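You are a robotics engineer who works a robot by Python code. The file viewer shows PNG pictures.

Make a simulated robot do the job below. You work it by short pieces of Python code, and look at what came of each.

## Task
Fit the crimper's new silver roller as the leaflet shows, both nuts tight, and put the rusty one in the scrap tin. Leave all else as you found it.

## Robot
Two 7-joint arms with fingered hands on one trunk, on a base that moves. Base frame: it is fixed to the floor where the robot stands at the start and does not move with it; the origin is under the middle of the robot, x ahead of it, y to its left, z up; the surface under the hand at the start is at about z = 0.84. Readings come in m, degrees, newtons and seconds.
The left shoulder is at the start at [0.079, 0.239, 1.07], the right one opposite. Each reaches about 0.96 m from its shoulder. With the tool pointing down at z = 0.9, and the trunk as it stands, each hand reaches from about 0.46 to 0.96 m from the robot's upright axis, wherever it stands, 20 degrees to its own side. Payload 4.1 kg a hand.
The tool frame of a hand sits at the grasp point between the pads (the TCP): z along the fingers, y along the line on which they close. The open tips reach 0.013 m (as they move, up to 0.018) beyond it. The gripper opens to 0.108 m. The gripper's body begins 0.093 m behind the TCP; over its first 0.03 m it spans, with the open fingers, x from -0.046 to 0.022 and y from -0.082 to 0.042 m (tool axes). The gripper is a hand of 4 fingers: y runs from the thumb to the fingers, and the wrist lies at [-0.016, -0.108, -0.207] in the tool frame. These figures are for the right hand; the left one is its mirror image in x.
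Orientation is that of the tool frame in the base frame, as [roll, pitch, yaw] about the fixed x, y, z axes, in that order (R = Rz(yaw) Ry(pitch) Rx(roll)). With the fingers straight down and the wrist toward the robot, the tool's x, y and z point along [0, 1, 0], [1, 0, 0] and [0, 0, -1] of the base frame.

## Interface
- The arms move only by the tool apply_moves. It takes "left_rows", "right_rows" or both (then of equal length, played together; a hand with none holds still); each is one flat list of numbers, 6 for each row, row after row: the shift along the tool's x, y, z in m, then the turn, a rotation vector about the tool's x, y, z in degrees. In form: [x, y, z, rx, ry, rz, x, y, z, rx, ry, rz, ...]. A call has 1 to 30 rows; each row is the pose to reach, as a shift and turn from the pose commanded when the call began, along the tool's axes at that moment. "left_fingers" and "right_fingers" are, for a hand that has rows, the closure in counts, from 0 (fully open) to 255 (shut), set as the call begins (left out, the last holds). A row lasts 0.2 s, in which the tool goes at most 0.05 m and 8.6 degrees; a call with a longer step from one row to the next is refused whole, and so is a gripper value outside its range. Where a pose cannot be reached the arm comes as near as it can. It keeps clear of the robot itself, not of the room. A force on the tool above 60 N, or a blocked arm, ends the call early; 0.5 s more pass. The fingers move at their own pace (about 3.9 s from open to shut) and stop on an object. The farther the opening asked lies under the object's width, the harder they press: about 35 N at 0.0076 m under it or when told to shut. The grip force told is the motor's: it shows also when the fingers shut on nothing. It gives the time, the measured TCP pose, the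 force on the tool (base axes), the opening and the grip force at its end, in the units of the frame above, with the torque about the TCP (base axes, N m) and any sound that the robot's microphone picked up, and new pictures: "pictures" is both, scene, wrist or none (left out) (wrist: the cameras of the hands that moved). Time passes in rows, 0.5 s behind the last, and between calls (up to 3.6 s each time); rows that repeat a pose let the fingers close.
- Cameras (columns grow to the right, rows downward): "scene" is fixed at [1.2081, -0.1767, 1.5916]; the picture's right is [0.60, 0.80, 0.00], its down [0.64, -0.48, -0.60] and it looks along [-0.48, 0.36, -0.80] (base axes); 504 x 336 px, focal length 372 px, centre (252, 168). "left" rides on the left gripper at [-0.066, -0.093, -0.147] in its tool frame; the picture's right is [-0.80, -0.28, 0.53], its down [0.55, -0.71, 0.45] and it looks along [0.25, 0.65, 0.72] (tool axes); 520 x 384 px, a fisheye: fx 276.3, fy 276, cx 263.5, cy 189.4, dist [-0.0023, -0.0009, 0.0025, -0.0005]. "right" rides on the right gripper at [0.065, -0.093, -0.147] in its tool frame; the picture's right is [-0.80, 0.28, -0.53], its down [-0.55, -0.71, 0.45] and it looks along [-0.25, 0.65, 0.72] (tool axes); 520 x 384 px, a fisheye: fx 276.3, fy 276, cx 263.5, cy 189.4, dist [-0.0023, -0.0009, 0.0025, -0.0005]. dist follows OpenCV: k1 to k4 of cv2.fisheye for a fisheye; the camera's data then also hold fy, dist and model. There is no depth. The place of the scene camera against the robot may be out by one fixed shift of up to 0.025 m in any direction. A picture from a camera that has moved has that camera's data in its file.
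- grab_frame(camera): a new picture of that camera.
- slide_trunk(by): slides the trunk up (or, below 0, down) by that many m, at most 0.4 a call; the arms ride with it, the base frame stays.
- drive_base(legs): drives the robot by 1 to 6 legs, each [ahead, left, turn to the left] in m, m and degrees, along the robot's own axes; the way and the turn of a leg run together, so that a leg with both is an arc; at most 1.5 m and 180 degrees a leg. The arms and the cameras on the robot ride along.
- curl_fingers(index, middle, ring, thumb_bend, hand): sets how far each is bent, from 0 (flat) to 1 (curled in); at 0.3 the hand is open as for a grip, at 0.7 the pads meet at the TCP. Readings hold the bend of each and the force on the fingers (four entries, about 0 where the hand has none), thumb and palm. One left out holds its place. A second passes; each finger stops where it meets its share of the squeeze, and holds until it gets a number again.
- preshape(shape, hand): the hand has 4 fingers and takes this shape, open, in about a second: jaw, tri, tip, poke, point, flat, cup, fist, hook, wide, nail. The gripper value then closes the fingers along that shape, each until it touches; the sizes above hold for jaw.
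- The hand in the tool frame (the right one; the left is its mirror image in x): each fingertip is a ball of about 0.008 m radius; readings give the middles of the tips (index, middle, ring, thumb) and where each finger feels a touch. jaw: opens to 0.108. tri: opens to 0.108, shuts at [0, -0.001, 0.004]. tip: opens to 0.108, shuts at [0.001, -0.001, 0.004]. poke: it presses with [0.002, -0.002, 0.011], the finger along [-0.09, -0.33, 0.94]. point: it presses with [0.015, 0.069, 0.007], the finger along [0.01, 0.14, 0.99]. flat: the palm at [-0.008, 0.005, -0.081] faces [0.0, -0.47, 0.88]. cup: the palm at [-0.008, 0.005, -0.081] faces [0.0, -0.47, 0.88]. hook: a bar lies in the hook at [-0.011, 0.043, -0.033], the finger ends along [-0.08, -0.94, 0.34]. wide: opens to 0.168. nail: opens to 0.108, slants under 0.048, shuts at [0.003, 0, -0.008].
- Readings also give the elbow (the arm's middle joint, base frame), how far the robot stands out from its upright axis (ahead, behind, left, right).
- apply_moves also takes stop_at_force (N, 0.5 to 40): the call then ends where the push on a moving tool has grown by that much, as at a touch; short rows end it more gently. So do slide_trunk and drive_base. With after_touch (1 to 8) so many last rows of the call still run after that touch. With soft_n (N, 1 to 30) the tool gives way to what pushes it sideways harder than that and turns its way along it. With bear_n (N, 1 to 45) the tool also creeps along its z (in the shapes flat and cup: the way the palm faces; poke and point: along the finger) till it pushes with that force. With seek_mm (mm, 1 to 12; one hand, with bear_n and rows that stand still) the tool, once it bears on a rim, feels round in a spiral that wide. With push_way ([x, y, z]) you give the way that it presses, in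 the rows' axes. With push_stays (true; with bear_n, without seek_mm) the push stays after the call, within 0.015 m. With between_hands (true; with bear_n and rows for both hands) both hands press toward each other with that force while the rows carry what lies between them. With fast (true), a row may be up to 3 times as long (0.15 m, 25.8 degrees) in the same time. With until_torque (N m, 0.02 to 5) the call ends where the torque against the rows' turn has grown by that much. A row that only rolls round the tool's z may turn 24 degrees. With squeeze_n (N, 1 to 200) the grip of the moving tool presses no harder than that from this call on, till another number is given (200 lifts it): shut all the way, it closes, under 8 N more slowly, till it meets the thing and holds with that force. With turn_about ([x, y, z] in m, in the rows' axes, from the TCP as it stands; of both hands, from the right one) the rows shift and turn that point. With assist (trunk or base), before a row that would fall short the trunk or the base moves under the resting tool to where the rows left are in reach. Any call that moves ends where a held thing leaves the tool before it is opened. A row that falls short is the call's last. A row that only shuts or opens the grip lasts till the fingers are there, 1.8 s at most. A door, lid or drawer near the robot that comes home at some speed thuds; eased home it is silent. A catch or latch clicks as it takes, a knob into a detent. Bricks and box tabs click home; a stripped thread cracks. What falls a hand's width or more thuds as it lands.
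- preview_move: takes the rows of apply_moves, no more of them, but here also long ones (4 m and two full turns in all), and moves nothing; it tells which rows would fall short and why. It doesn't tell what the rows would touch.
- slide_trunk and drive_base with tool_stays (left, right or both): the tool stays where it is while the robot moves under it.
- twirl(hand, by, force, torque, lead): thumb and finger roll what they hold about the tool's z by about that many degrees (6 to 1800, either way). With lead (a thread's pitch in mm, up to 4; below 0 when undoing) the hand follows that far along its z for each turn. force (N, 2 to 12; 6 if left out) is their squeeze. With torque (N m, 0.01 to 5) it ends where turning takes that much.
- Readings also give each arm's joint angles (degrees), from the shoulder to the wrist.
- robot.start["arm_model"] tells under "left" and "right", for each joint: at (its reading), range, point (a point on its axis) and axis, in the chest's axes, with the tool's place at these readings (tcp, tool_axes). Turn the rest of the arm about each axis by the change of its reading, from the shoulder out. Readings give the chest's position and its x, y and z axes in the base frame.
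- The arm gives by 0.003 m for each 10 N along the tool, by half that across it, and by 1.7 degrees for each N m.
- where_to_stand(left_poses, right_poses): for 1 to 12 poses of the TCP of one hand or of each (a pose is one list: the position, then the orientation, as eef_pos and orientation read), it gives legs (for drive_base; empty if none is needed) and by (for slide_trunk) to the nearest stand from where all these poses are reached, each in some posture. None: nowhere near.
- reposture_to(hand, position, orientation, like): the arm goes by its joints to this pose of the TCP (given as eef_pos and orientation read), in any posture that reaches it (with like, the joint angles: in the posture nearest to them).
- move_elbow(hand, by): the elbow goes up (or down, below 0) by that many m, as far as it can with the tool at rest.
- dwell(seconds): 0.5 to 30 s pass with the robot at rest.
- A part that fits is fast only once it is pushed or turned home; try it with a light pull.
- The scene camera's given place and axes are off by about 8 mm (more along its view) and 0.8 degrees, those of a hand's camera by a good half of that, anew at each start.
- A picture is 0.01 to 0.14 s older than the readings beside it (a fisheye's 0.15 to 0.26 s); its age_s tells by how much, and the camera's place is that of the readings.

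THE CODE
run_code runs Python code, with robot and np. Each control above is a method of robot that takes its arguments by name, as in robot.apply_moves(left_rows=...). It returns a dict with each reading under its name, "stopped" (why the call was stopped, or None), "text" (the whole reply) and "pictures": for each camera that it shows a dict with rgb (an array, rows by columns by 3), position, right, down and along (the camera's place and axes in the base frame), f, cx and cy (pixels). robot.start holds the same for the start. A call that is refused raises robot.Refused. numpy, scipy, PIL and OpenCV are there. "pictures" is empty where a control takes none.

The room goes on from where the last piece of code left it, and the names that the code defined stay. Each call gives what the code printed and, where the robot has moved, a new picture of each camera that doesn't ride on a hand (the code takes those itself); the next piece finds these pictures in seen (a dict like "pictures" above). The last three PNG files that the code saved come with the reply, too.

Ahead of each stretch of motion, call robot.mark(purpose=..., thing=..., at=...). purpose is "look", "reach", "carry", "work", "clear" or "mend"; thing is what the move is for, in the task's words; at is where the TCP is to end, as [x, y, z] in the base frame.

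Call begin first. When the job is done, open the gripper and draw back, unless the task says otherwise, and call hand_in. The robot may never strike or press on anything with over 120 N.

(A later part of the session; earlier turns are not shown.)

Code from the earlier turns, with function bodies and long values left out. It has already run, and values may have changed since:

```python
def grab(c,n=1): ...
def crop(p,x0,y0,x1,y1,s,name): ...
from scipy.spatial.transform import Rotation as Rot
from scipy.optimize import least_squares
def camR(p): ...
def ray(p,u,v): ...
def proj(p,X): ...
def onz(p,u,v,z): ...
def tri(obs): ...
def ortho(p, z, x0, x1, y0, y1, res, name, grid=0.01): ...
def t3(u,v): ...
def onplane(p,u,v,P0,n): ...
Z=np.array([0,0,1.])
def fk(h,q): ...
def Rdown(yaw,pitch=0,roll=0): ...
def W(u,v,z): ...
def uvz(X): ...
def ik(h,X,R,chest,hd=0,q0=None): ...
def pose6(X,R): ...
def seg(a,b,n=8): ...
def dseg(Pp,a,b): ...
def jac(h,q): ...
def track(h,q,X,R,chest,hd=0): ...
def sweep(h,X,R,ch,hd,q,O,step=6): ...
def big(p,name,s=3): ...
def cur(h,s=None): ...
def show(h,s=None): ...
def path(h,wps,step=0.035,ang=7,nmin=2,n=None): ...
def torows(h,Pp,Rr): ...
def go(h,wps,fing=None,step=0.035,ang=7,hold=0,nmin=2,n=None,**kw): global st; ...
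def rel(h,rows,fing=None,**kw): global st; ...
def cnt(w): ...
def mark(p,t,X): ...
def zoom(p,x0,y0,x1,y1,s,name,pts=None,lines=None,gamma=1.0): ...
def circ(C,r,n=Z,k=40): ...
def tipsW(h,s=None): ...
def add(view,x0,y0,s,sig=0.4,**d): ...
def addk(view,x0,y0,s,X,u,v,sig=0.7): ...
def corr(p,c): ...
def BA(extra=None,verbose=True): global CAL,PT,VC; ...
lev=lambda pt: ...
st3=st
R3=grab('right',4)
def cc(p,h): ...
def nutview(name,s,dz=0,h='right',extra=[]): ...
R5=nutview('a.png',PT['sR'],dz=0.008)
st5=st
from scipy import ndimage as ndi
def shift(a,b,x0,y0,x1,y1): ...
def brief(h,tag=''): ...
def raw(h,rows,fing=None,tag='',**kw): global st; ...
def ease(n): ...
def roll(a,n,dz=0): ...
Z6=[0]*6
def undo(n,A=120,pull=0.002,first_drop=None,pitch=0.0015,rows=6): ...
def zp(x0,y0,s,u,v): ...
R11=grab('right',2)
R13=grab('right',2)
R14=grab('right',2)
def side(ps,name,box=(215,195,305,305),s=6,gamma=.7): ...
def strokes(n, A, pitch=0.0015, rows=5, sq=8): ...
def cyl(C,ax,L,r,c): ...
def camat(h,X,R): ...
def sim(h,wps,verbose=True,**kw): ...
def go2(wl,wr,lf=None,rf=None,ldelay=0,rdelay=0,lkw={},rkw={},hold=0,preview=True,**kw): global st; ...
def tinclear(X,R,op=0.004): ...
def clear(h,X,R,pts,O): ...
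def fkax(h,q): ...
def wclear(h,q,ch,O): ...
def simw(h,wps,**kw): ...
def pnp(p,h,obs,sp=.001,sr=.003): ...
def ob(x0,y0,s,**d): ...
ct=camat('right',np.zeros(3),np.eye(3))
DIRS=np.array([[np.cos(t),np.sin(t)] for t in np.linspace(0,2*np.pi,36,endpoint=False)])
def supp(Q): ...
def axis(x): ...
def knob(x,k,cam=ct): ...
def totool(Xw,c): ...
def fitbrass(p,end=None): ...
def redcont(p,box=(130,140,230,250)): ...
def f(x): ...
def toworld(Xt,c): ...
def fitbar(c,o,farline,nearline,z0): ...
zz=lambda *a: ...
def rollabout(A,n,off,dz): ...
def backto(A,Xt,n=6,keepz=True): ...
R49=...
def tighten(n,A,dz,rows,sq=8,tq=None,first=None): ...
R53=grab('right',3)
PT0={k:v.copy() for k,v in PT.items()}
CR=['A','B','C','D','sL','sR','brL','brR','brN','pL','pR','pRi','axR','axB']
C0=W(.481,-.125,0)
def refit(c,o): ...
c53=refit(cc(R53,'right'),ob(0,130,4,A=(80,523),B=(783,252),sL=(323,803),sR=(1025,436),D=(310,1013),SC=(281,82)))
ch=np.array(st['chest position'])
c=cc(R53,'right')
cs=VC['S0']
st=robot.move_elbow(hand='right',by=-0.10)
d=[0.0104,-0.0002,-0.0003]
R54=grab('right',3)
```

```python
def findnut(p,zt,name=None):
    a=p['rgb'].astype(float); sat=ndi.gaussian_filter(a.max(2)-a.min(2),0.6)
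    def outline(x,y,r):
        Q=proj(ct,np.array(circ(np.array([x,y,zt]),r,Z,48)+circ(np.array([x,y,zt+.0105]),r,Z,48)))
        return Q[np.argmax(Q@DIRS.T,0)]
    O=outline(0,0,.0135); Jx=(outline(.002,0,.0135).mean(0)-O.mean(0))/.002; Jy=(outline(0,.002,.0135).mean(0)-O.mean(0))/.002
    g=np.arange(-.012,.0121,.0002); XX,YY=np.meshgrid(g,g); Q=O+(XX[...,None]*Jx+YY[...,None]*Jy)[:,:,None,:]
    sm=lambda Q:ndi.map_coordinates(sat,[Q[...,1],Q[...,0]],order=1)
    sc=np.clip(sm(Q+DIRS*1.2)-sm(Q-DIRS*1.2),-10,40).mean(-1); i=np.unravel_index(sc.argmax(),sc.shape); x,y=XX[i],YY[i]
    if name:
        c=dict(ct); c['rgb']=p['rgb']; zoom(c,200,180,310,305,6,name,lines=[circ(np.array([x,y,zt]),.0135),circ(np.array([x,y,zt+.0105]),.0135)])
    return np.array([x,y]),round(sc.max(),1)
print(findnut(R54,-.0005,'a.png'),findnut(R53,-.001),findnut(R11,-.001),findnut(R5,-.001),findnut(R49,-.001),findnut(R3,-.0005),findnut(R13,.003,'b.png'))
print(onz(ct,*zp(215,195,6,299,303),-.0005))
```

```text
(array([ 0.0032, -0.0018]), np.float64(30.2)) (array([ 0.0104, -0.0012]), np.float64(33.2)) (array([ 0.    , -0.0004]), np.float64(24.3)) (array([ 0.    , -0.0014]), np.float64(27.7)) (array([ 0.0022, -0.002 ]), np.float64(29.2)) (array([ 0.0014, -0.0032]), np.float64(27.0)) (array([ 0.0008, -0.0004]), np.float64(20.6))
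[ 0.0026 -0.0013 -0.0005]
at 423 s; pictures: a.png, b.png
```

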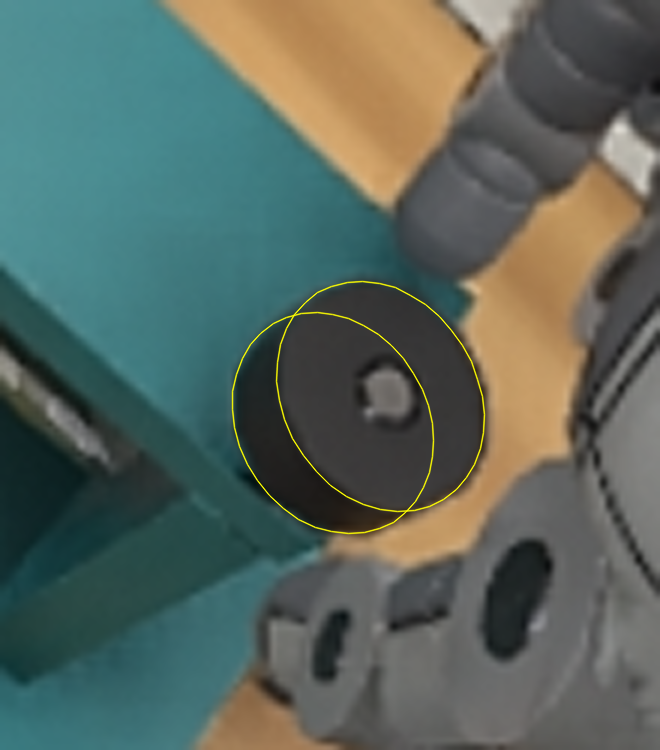

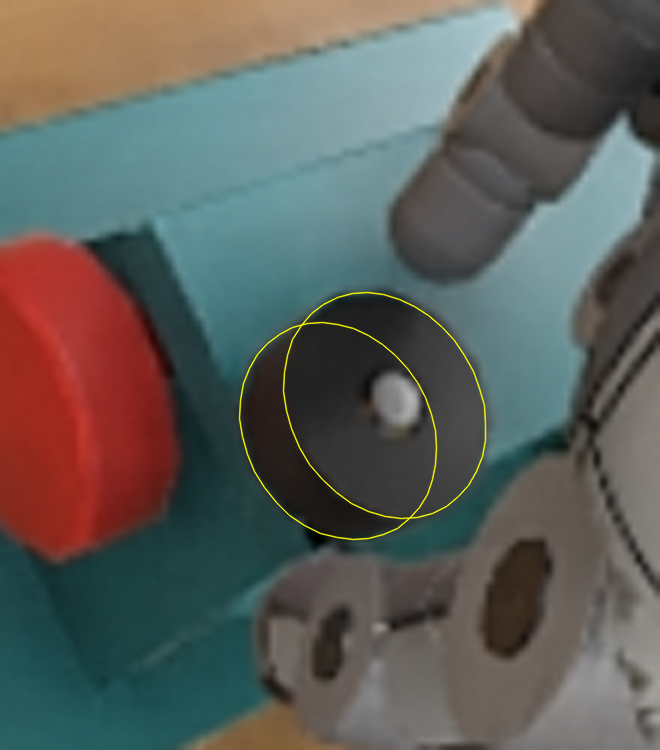

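```python
REF=np.array([0,-.001])
def turn(A,zt,dz=0,sq=10,tq=0.28,rows=8,rx=0,gain=0.8):
    p=grab('right',2); xy,s=findnut(p,zt); d=(xy-REF)*gain; print('  nut off',xy-REF,s)
    if s<15 or np.linalg.norm(d)>.005: return 'lost'
    if np.linalg.norm(d)<.0006: d=d*0
    r0=Rot.from_rotvec([rx,0,0],degrees=True); b=[d[0],d[1],0,rx,0,0]
    rr=[b]*4+[[d[0],d[1],dz*e]+list((r0*Rot.from_rotvec([0,0,A*e],degrees=True)).as_rotvec(degrees=True)) for e in ease(rows)]
    raw('right',rr,fing=255,squeeze_n=sq,until_torque=tq,tag='turn')
    if st['stopped'] or np.linalg.norm(st['right_wrist_force'])>6.5: return 'stop'
def back(A,rows=6):
    raw('right',[Z6]*2+roll(A,rows)+[[0,0,0,0,0,A]],fing=cnt(0.04),tag='back'); print('  elbow',st['right_elbow'][2],st['right_joint angles'])
    return st['stopped']
mark('work','right nut',W(.4645,-.1762,.9465))
print(turn(90,-.0005,dz=.0004,sq=12,rx=0.6,gain=1))
R55=grab('right',2)
if not st['stopped']:
    back(-90); R56=grab('right',2); print(turn(90,-.0005,dz=.0002,sq=18,rows=10))
R57=grab('right',2); side([R55,R57],'a.png')
```

```text
nut off [ 0.0032 -0.0008] 30.6
turn t 426.0 [ 0.4649 -0.1777  0.9461] ori [-179.6, 0.0, 29.9] F [-2.3 -2.9  0.5] Tz 0.03 w 0.0225 ff 11.7 9.6 touch [[0.0004, 0.0133, 0.0043], [-0.001, -0.0139, 0.003]]  []
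None
back t 429.2 [ 0.4685 -0.1829  0.9446] ori [179.9, 0.4, 119.1] F [  3.7 -15.   -1. ] Tz -0.49 w 0.0414 ff 14.9 0.0 touch [[0.0009, 0.0308, 0.0118]]  []
  elbow 1.2409 [104.9, 59.4, -89.1, 114.4, -101.6, 54.6, -123.8]
  nut off [0.012  0.0038] 17.5
lost
at 429 s; pictures: scene, a.png
```

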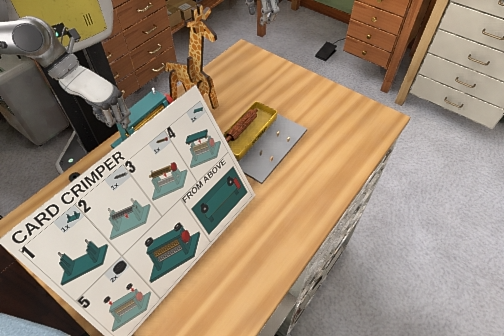

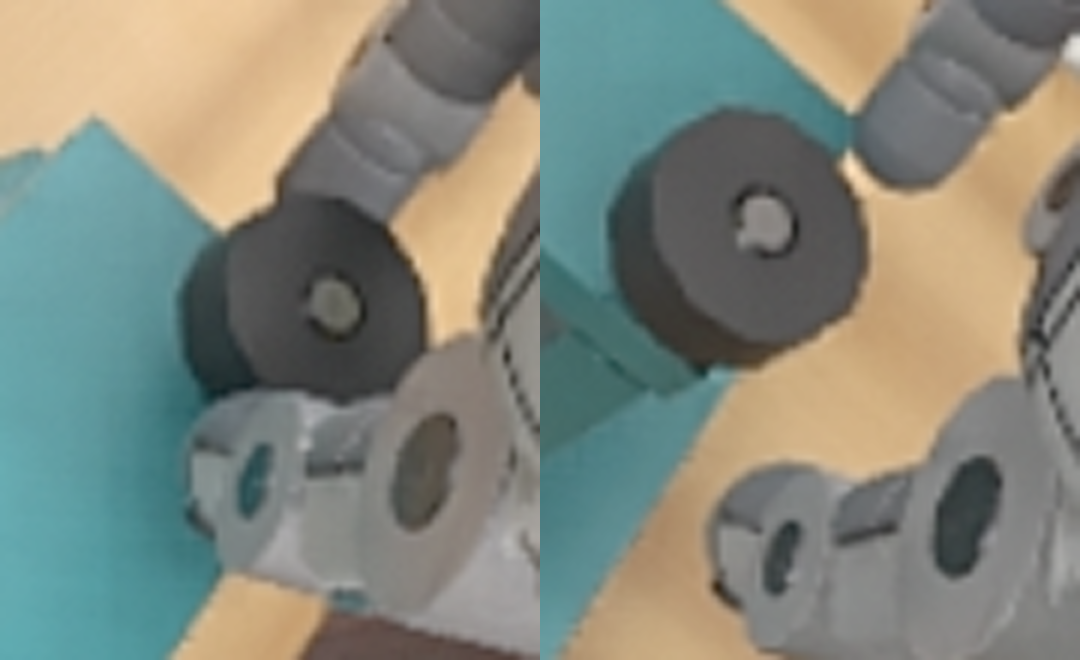

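```python
mark('mend','right nut',W(.4645,-.177,.950))
raw('right',[[0,0,-0.0005,0,0,8],[0,0,-.002,0,0,15],[0,0,-.004,0,0,15],[0,0,-.004,0,0,15],[0,0,-.004,0,0,15]],tag='free')
R58=grab('right',3); st58=st
zoom(cc(R58,'right'),20,80,340,384,4,'a.png',pts=[PT[n] for n in ['sR','sL','brL','brR','brN','pR','pRi','pL','D','C','SC','G1','g1','g2']],gamma=.8);
```

```text
free t 430.4 [ 0.4654 -0.1755  0.9504] ori [-180.0, -0.2, 105.3] F [ 0.1 -0.1  0.1] Tz -0.01 w 0.0393 ff 0.0 0.1 touch []  []
at 430 s; pictures: scene, a.png
```

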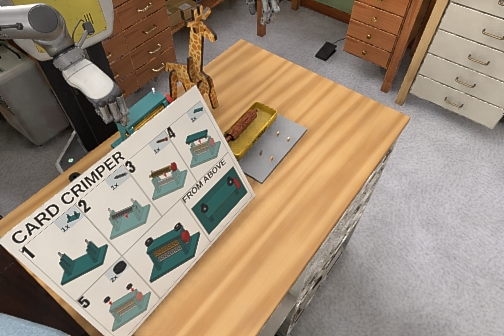

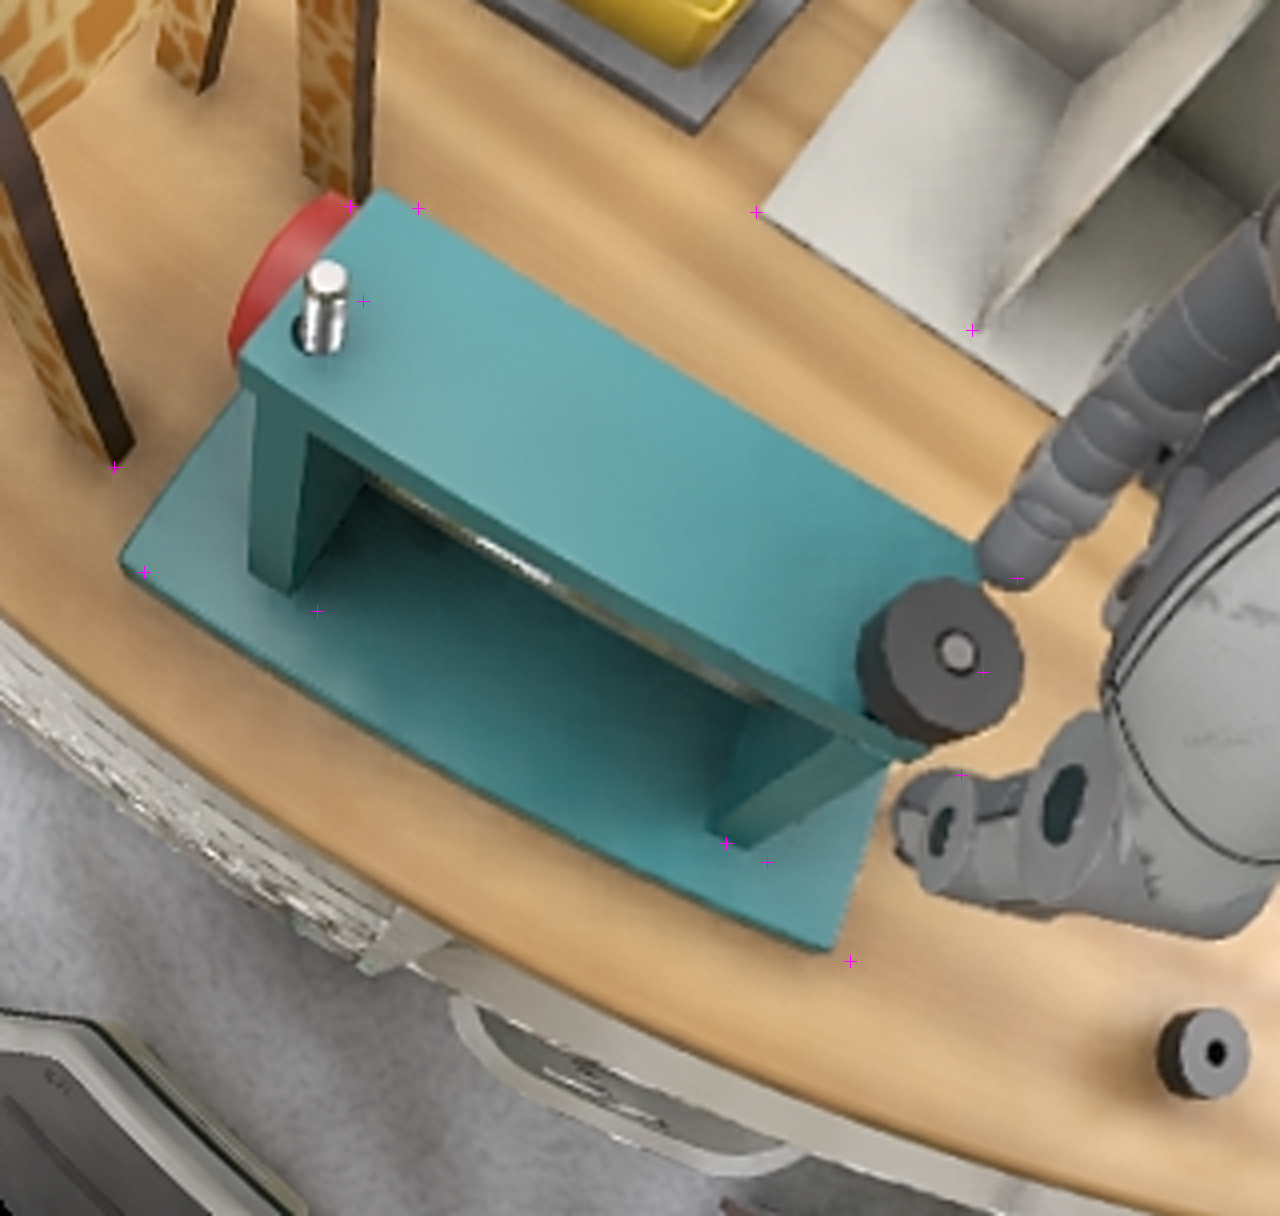

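```python
c58=refit(cc(R58,'right'),ob(20,80,4,sL=(327,275),sR=(958,652),D=(120,558),C=(832,949),pL=(291,597),pR=(746,852),pRi=(705,831),SC=(759,211),MNR=(696,128),g2=(115,465)))
print('TCP',uvz(toworld(np.zeros(3),c58))); xy,s=findnut(R58,.003); print(xy,s)
d=[xy[0]-REF[0],xy[1]-REF[1],0]
mark('work','right nut',PT['sR'])
raw('right',[[d[0]*.5,d[1]*.5,0,0,0,-7],d+[0,0,-15],[d[0],d[1],.0029,0,0,-15],[d[0],d[1],.0029,0,0,-15],[d[0],d[1],.0029,0,0,-15]],tag='centre')
def back(A,rows=6,up=.003):
    raw('right',[Z6,[0,0,-up]]+[[0,0,-up,0,0,A*e] for e in ease(rows)]+[[0,0,0,0,0,A]]*2,fing=cnt(0.04),tag='back'); print('  elbow',st['right_elbow'][2],st['right_joint angles'])
    return st['stopped'] or np.linalg.norm(st['right_wrist_force'])>4
print(turn(90,.0003,sq=18,rows=10))
R59=grab('right',2); side([R14,R59],'a.png')
print([l for l in st['text'].split('\n') if not l.startswith(('left_','right_'))])
```

```text
crimper shift [0.001  0.0159 0.    ] yaw 2.5335114054135066 rms 0.8110859471921162
sR [ 0.4645 -0.1694  0.9477] sL [ 0.4591 -0.0497  0.9477]
TCP [ 0.4647 -0.1754  0.9501]
[0.0062 0.    ] 31.6
centre t 431.5 [ 0.4667 -0.1695  0.9478] ori [-179.7, -0.2, 119.9] F [-0.1  0.2  0. ] Tz 0.0 w 0.0393 ff 0.0 0.0 touch []  []
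  nut off [ 0.0014 -0.0004] 29.5
turn t 434.8 [ 0.4645 -0.1689  0.9468] ori [-179.8, 0.3, 30.2] F [-3.9 -3.7  0.3] Tz 0.04 w 0.0221 ff 17.1 14.6 touch [[0.0014, 0.0117, 0.0043], [-0.0008, -0.0147, 0.0029]]  []
None
['t: 434.8', "right joints allow a turn about the tool's z of: [250.0, -110.0]", 'trunk travel left (down, up): [-0.577, 0.363]', 'robot x, y, heading: [-0.0502, 0.0004, 0.1]', 'stands out: [0.589, 0.289, 0.681, 0.333]', 'chest position: [-0.0463, -0.0, 1.07]', 'chest axes: [[1.0, -0.0001, -0.0032], [0.0001, 1.0, -0.0011], [0.0032, 0.0011, 1.0]]']
at 435 s; pictures: scene, a.png
```

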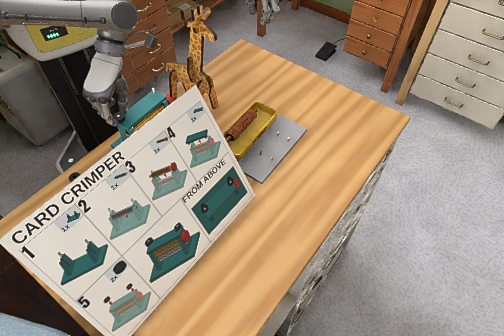

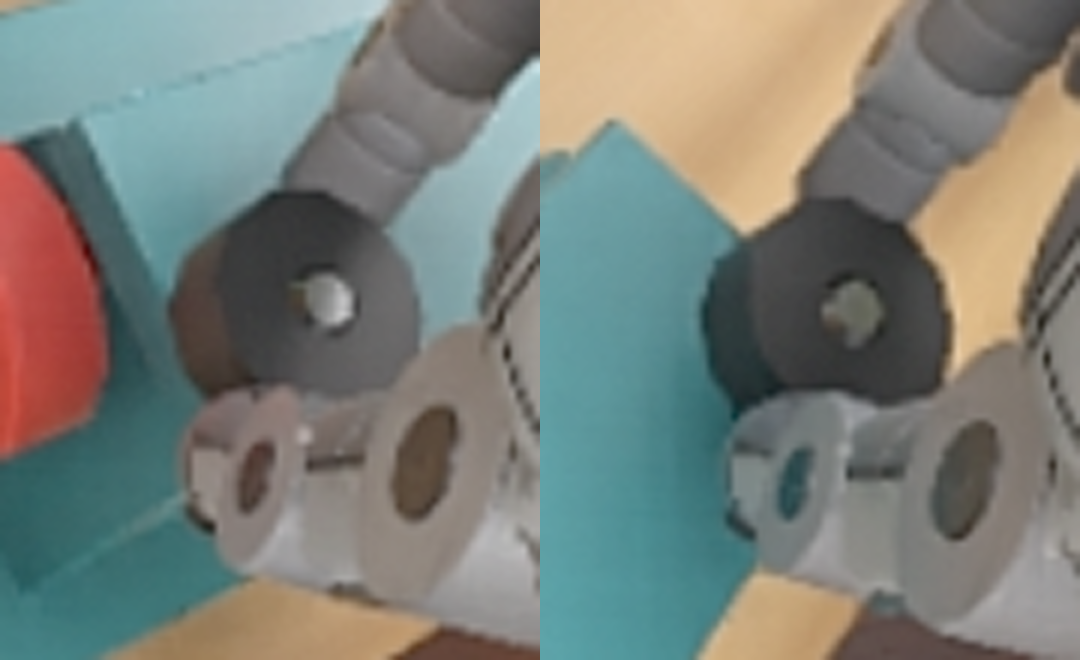

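```python
if not back(-90):
    R60=grab('right',2); print(turn(90,.0015,sq=18,rows=10))
R61=grab('right',2); side([R3,R60,R61],'a.png')
print([l for l in st['text'].split('\n') if not l.startswith(('left_','right_'))])
```

```text
back t 439.1 [ 0.4656 -0.1667  0.9471] ori [-179.9, -0.2, 120.1] F [-0.2 -0.1 -0.2] Tz -0.01 w 0.0385 ff 0.0 0.1 touch []  []
  elbow 1.2391 [104.6, 58.1, -87.8, 113.9, -100.9, 55.0, -123.9]
  nut off [ 0.001  -0.0004] 32.7
turn t 443.2 [ 0.4645 -0.1679  0.947 ] ori [-179.9, 0.1, 30.2] F [-2.8 -2.6 -0.6] Tz 0.04 w 0.0201 ff 18.9 17.3 touch [[0.0024, 0.0141, 0.0053], [-0.0001, -0.0133, 0.0027]]  []
None
['t: 443.2', "right joints allow a turn about the tool's z of: [250.0, -110.0]", 'trunk travel left (down, up): [-0.576, 0.364]', 'robot x, y, heading: [-0.0502, 0.0004, 0.1]', 'stands out: [0.587, 0.289, 0.681, 0.331]', 'chest position: [-0.0463, 0.0001, 1.0699]', 'chest axes: [[1.0, -0.0001, -0.0032], [0.0001, 1.0, -0.0012], [0.0032, 0.0012, 1.0]]']
at 443 s; pictures: scene, a.png
```

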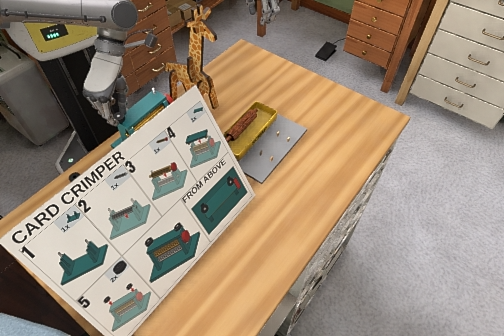

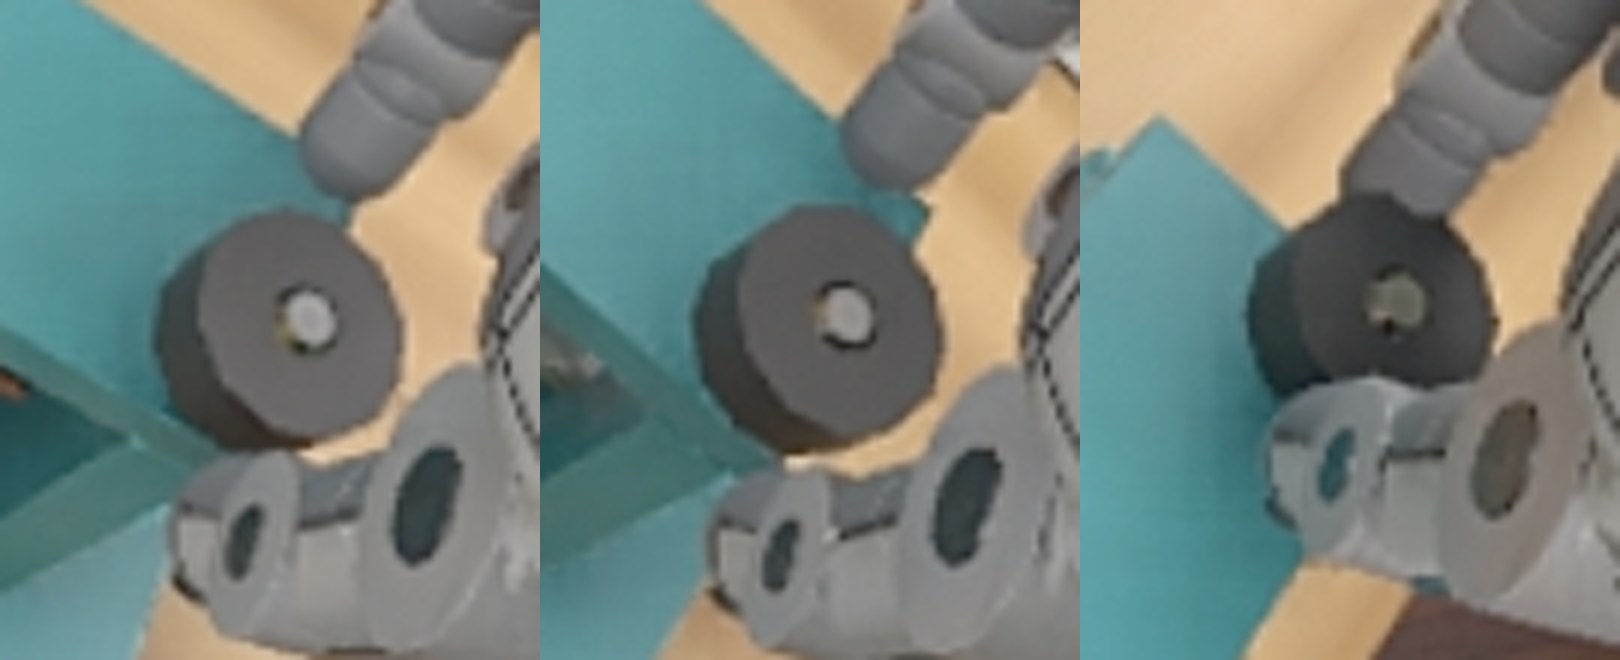

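```python
def back(A,rows=6,up=.003,dz=0):
    raw('right',[Z6,[0,0,-up]]+[[0,0,-up,0,0,A*e] for e in ease(rows)]+[[0,0,dz,0,0,A]]*2,fing=cnt(0.04),tag='back'); print('  elbow',st['right_elbow'][2],st['right_joint angles'])
    return st['stopped'] or np.linalg.norm(st['right_wrist_force'])>4
if not back(-90,dz=.0007):
    R62=grab('right',2); print(turn(90,.001,sq=16,rows=10,tq=0.25))
R63=grab('right',2); side([R60,R62,R63],'a.png')
print([l for l in st['text'].split('\n') if not l.startswith(('left_','right_'))])
```

```text
back t 447.5 [ 0.4662 -0.1674  0.9467] ori [-180.0, -0.3, 120.0] F [-0.6  0.1 -0.2] Tz 0.05 w 0.0413 ff 0.1 0.0 touch []  []
  elbow 1.2417 [105.7, 58.1, -89.3, 113.9, -100.5, 54.1, -123.5]
  nut off [-0.0016  0.001 ] 30.2
turn t 450.8 [ 0.466  -0.1701  0.9459] ori [-179.8, -0.1, 35.6] F [1.9 0.4 0.4] Tz 0.25 w 0.0233 ff 15.6 15.1 touch [[0.0012, 0.0117, 0.0044], [0.0003, -0.0161, 0.0026]] stopped in row 14 (right hand): the torque grew by the amount asked; the commanded pose is now the measured one []
stop
['t: 450.8', "right joints allow a turn about the tool's z of: [260.0, -110.0]", 'trunk travel left (down, up): [-0.575, 0.365]', 'robot x, y, heading: [-0.0502, 0.0004, 0.1]', 'stands out: [0.588, 0.289, 0.682, 0.34]', 'chest position: [-0.046, 0.0026, 1.0687]', 'chest axes: [[1.0, 0.0002, -0.0035], [-0.0002, 1.0, -0.0018], [0.0035, 0.0018, 1.0]]', 'stopped in row 14 (right hand): the torque grew by the amount asked; the commanded pose is now the measured one']
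at 451 s; pictures: scene, a.png
```

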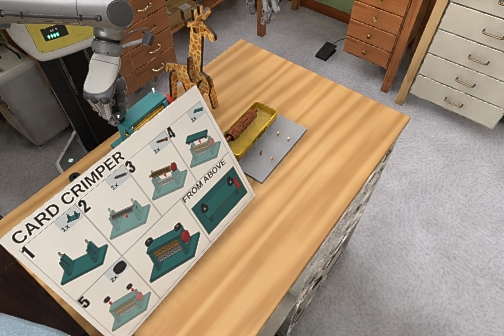

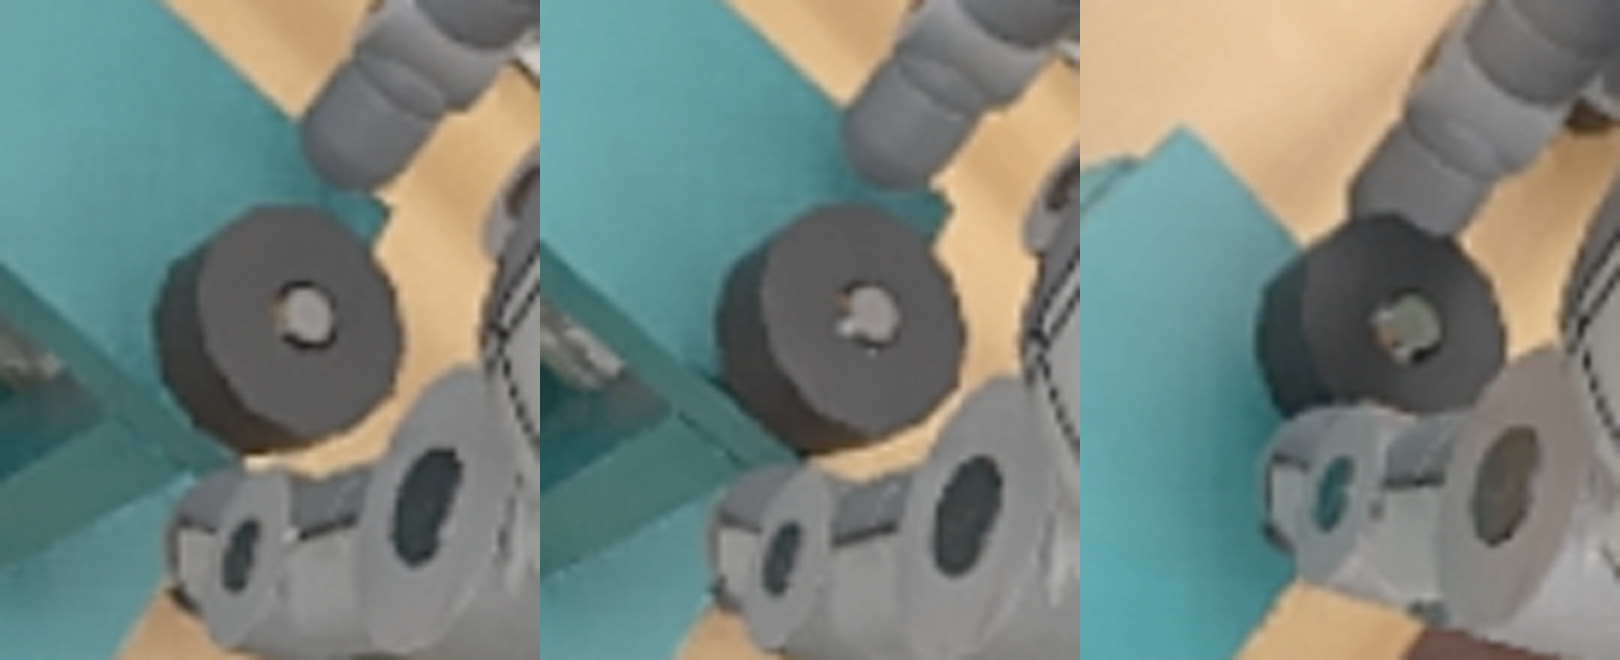

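```python
import inspect
show('right')
print(st.get('text','')[:1500])
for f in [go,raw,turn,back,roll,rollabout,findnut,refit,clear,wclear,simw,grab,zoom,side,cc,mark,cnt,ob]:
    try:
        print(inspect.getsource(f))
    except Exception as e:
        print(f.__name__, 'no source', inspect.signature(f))
print({k:np.round(uvz(v),4) if len(v)==3 else v for k,v in PT.items()})
```

```text
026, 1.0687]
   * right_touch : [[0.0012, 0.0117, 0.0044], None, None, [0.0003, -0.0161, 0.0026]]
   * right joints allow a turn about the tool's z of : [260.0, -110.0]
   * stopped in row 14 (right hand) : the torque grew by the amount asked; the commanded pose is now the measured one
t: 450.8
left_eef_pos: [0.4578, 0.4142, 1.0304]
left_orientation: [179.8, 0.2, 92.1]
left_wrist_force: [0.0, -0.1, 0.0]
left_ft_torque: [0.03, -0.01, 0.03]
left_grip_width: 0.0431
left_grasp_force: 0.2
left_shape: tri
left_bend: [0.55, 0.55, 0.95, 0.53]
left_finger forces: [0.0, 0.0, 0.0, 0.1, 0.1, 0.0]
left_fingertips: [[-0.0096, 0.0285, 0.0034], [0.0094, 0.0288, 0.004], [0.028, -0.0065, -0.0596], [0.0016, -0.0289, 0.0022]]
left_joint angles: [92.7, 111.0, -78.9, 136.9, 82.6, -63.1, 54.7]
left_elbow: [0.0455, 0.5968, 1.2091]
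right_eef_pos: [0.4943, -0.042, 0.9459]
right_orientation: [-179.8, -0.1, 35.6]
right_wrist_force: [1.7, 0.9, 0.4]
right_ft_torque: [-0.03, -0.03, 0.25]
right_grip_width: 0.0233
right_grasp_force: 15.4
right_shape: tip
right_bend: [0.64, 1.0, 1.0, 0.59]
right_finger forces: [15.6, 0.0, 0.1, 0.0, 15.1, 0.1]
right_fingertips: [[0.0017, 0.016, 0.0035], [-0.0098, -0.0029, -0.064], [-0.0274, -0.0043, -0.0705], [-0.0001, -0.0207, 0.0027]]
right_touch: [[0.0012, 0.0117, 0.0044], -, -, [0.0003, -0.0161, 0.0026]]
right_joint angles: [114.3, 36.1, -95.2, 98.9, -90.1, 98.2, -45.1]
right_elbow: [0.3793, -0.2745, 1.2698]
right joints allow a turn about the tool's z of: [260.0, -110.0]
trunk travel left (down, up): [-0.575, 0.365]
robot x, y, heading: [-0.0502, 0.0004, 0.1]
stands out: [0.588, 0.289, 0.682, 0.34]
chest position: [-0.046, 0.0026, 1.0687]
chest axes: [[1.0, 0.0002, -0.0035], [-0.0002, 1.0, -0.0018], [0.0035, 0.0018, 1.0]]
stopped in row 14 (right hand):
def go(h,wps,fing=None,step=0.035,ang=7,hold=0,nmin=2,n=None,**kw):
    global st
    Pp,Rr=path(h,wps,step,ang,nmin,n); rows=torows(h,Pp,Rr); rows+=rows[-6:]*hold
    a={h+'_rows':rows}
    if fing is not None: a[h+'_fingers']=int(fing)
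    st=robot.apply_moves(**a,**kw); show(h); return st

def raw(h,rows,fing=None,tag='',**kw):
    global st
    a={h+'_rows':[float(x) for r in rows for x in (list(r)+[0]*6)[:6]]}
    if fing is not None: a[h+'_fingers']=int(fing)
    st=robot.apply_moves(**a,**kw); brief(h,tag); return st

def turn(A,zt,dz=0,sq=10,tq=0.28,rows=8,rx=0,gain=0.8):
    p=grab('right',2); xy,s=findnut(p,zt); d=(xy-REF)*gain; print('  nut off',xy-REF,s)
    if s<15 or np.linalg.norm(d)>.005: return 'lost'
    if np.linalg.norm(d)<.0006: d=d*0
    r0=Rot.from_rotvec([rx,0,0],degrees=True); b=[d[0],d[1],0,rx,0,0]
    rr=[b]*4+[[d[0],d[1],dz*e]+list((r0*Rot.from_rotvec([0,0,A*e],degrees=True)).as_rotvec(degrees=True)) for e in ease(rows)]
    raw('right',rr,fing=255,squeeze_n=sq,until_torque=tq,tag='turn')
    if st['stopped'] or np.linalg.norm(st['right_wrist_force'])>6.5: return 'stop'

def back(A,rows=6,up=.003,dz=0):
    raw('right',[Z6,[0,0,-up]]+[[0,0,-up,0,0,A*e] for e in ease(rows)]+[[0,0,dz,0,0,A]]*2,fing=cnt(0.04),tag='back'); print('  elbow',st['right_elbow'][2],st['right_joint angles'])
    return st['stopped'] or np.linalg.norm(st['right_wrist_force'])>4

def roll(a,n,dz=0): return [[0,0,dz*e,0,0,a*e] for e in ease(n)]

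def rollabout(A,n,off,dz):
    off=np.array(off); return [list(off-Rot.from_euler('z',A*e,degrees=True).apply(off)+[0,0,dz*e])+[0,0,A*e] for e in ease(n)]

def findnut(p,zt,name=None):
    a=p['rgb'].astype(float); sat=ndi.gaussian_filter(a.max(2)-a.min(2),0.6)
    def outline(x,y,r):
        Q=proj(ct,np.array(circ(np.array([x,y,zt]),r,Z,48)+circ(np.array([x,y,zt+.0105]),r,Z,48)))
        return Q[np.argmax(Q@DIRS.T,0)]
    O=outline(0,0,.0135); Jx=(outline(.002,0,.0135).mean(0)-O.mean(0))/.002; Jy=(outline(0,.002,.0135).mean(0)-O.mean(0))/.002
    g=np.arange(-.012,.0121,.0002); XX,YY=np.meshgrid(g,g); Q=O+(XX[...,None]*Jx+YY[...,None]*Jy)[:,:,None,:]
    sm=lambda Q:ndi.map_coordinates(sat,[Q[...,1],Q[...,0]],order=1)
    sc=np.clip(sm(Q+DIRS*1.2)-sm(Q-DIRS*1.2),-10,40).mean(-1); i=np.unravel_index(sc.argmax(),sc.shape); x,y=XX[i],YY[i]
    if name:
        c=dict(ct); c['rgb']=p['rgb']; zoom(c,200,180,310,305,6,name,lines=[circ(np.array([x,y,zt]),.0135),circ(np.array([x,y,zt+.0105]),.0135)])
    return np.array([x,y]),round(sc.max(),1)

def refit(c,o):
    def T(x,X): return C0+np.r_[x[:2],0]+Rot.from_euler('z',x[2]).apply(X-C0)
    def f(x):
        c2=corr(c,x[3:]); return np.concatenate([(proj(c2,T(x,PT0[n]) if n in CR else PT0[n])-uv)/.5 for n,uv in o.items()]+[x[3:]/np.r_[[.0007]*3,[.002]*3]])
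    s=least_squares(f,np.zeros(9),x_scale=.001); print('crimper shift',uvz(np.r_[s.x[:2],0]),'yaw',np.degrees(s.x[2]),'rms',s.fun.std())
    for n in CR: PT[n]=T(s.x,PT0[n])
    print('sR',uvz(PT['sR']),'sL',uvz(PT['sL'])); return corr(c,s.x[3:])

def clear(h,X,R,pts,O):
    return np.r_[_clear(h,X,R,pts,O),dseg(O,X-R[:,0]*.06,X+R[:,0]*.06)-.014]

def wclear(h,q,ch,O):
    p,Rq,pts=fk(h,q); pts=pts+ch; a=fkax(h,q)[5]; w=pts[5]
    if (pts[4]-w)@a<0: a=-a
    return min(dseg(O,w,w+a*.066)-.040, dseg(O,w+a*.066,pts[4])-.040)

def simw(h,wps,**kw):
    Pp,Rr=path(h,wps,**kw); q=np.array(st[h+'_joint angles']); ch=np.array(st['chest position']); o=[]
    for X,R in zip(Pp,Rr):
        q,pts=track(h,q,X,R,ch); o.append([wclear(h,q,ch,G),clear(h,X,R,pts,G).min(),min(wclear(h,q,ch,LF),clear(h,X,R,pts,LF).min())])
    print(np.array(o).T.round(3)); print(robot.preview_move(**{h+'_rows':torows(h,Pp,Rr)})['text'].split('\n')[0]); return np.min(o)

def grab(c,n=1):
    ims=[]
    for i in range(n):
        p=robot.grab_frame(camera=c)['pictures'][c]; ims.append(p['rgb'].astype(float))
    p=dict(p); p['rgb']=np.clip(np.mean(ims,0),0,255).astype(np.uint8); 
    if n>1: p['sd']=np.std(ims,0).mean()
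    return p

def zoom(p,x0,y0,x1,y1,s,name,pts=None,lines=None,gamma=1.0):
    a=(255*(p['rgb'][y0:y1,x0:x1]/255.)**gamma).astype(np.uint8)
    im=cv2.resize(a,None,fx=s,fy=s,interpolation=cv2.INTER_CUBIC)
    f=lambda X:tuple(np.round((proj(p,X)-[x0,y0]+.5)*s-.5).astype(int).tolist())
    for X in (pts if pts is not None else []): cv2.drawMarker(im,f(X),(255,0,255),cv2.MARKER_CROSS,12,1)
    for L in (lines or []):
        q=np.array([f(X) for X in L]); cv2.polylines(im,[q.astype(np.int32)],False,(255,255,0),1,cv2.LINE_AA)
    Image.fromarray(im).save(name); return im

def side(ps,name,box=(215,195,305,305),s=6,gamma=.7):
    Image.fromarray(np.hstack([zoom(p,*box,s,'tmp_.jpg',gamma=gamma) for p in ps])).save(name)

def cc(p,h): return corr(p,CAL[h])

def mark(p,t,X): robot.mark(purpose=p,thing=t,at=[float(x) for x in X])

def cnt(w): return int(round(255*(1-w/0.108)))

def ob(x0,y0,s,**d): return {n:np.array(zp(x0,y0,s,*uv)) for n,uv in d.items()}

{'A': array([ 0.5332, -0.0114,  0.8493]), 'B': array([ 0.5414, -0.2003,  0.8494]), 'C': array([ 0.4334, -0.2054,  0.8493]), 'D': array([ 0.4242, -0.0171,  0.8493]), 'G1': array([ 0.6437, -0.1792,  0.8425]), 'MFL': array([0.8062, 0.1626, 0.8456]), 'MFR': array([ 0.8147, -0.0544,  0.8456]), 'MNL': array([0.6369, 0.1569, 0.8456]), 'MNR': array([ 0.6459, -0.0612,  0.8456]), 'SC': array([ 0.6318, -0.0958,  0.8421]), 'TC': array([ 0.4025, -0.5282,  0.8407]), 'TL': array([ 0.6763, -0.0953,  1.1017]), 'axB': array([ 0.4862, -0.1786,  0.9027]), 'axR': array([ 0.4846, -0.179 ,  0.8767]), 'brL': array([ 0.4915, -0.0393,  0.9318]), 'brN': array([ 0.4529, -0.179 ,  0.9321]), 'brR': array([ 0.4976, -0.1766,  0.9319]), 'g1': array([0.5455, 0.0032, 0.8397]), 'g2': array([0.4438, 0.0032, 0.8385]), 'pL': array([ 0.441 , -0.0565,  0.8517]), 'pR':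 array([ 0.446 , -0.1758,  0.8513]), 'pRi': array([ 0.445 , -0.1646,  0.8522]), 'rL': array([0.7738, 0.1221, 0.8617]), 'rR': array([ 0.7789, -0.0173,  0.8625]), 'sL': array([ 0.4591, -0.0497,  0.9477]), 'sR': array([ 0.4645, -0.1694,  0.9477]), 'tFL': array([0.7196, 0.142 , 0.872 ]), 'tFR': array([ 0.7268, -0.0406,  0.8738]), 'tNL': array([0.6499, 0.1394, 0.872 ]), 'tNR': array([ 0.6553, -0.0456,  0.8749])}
at 451 s; pictures: none, as the robot has not moved
```

```python
s=grab('scene',4); r=grab('right',4); l=grab('left',4)
zoom(s,0,0,504,336,3,'a.png'); zoom(r,0,0,520,384,3,'b.png',gamma=.7); zoom(l,0,0,520,384,3,'c.png',gamma=.7)
```

```text
at 451 s; pictures: a.png, b.png, c.png
```

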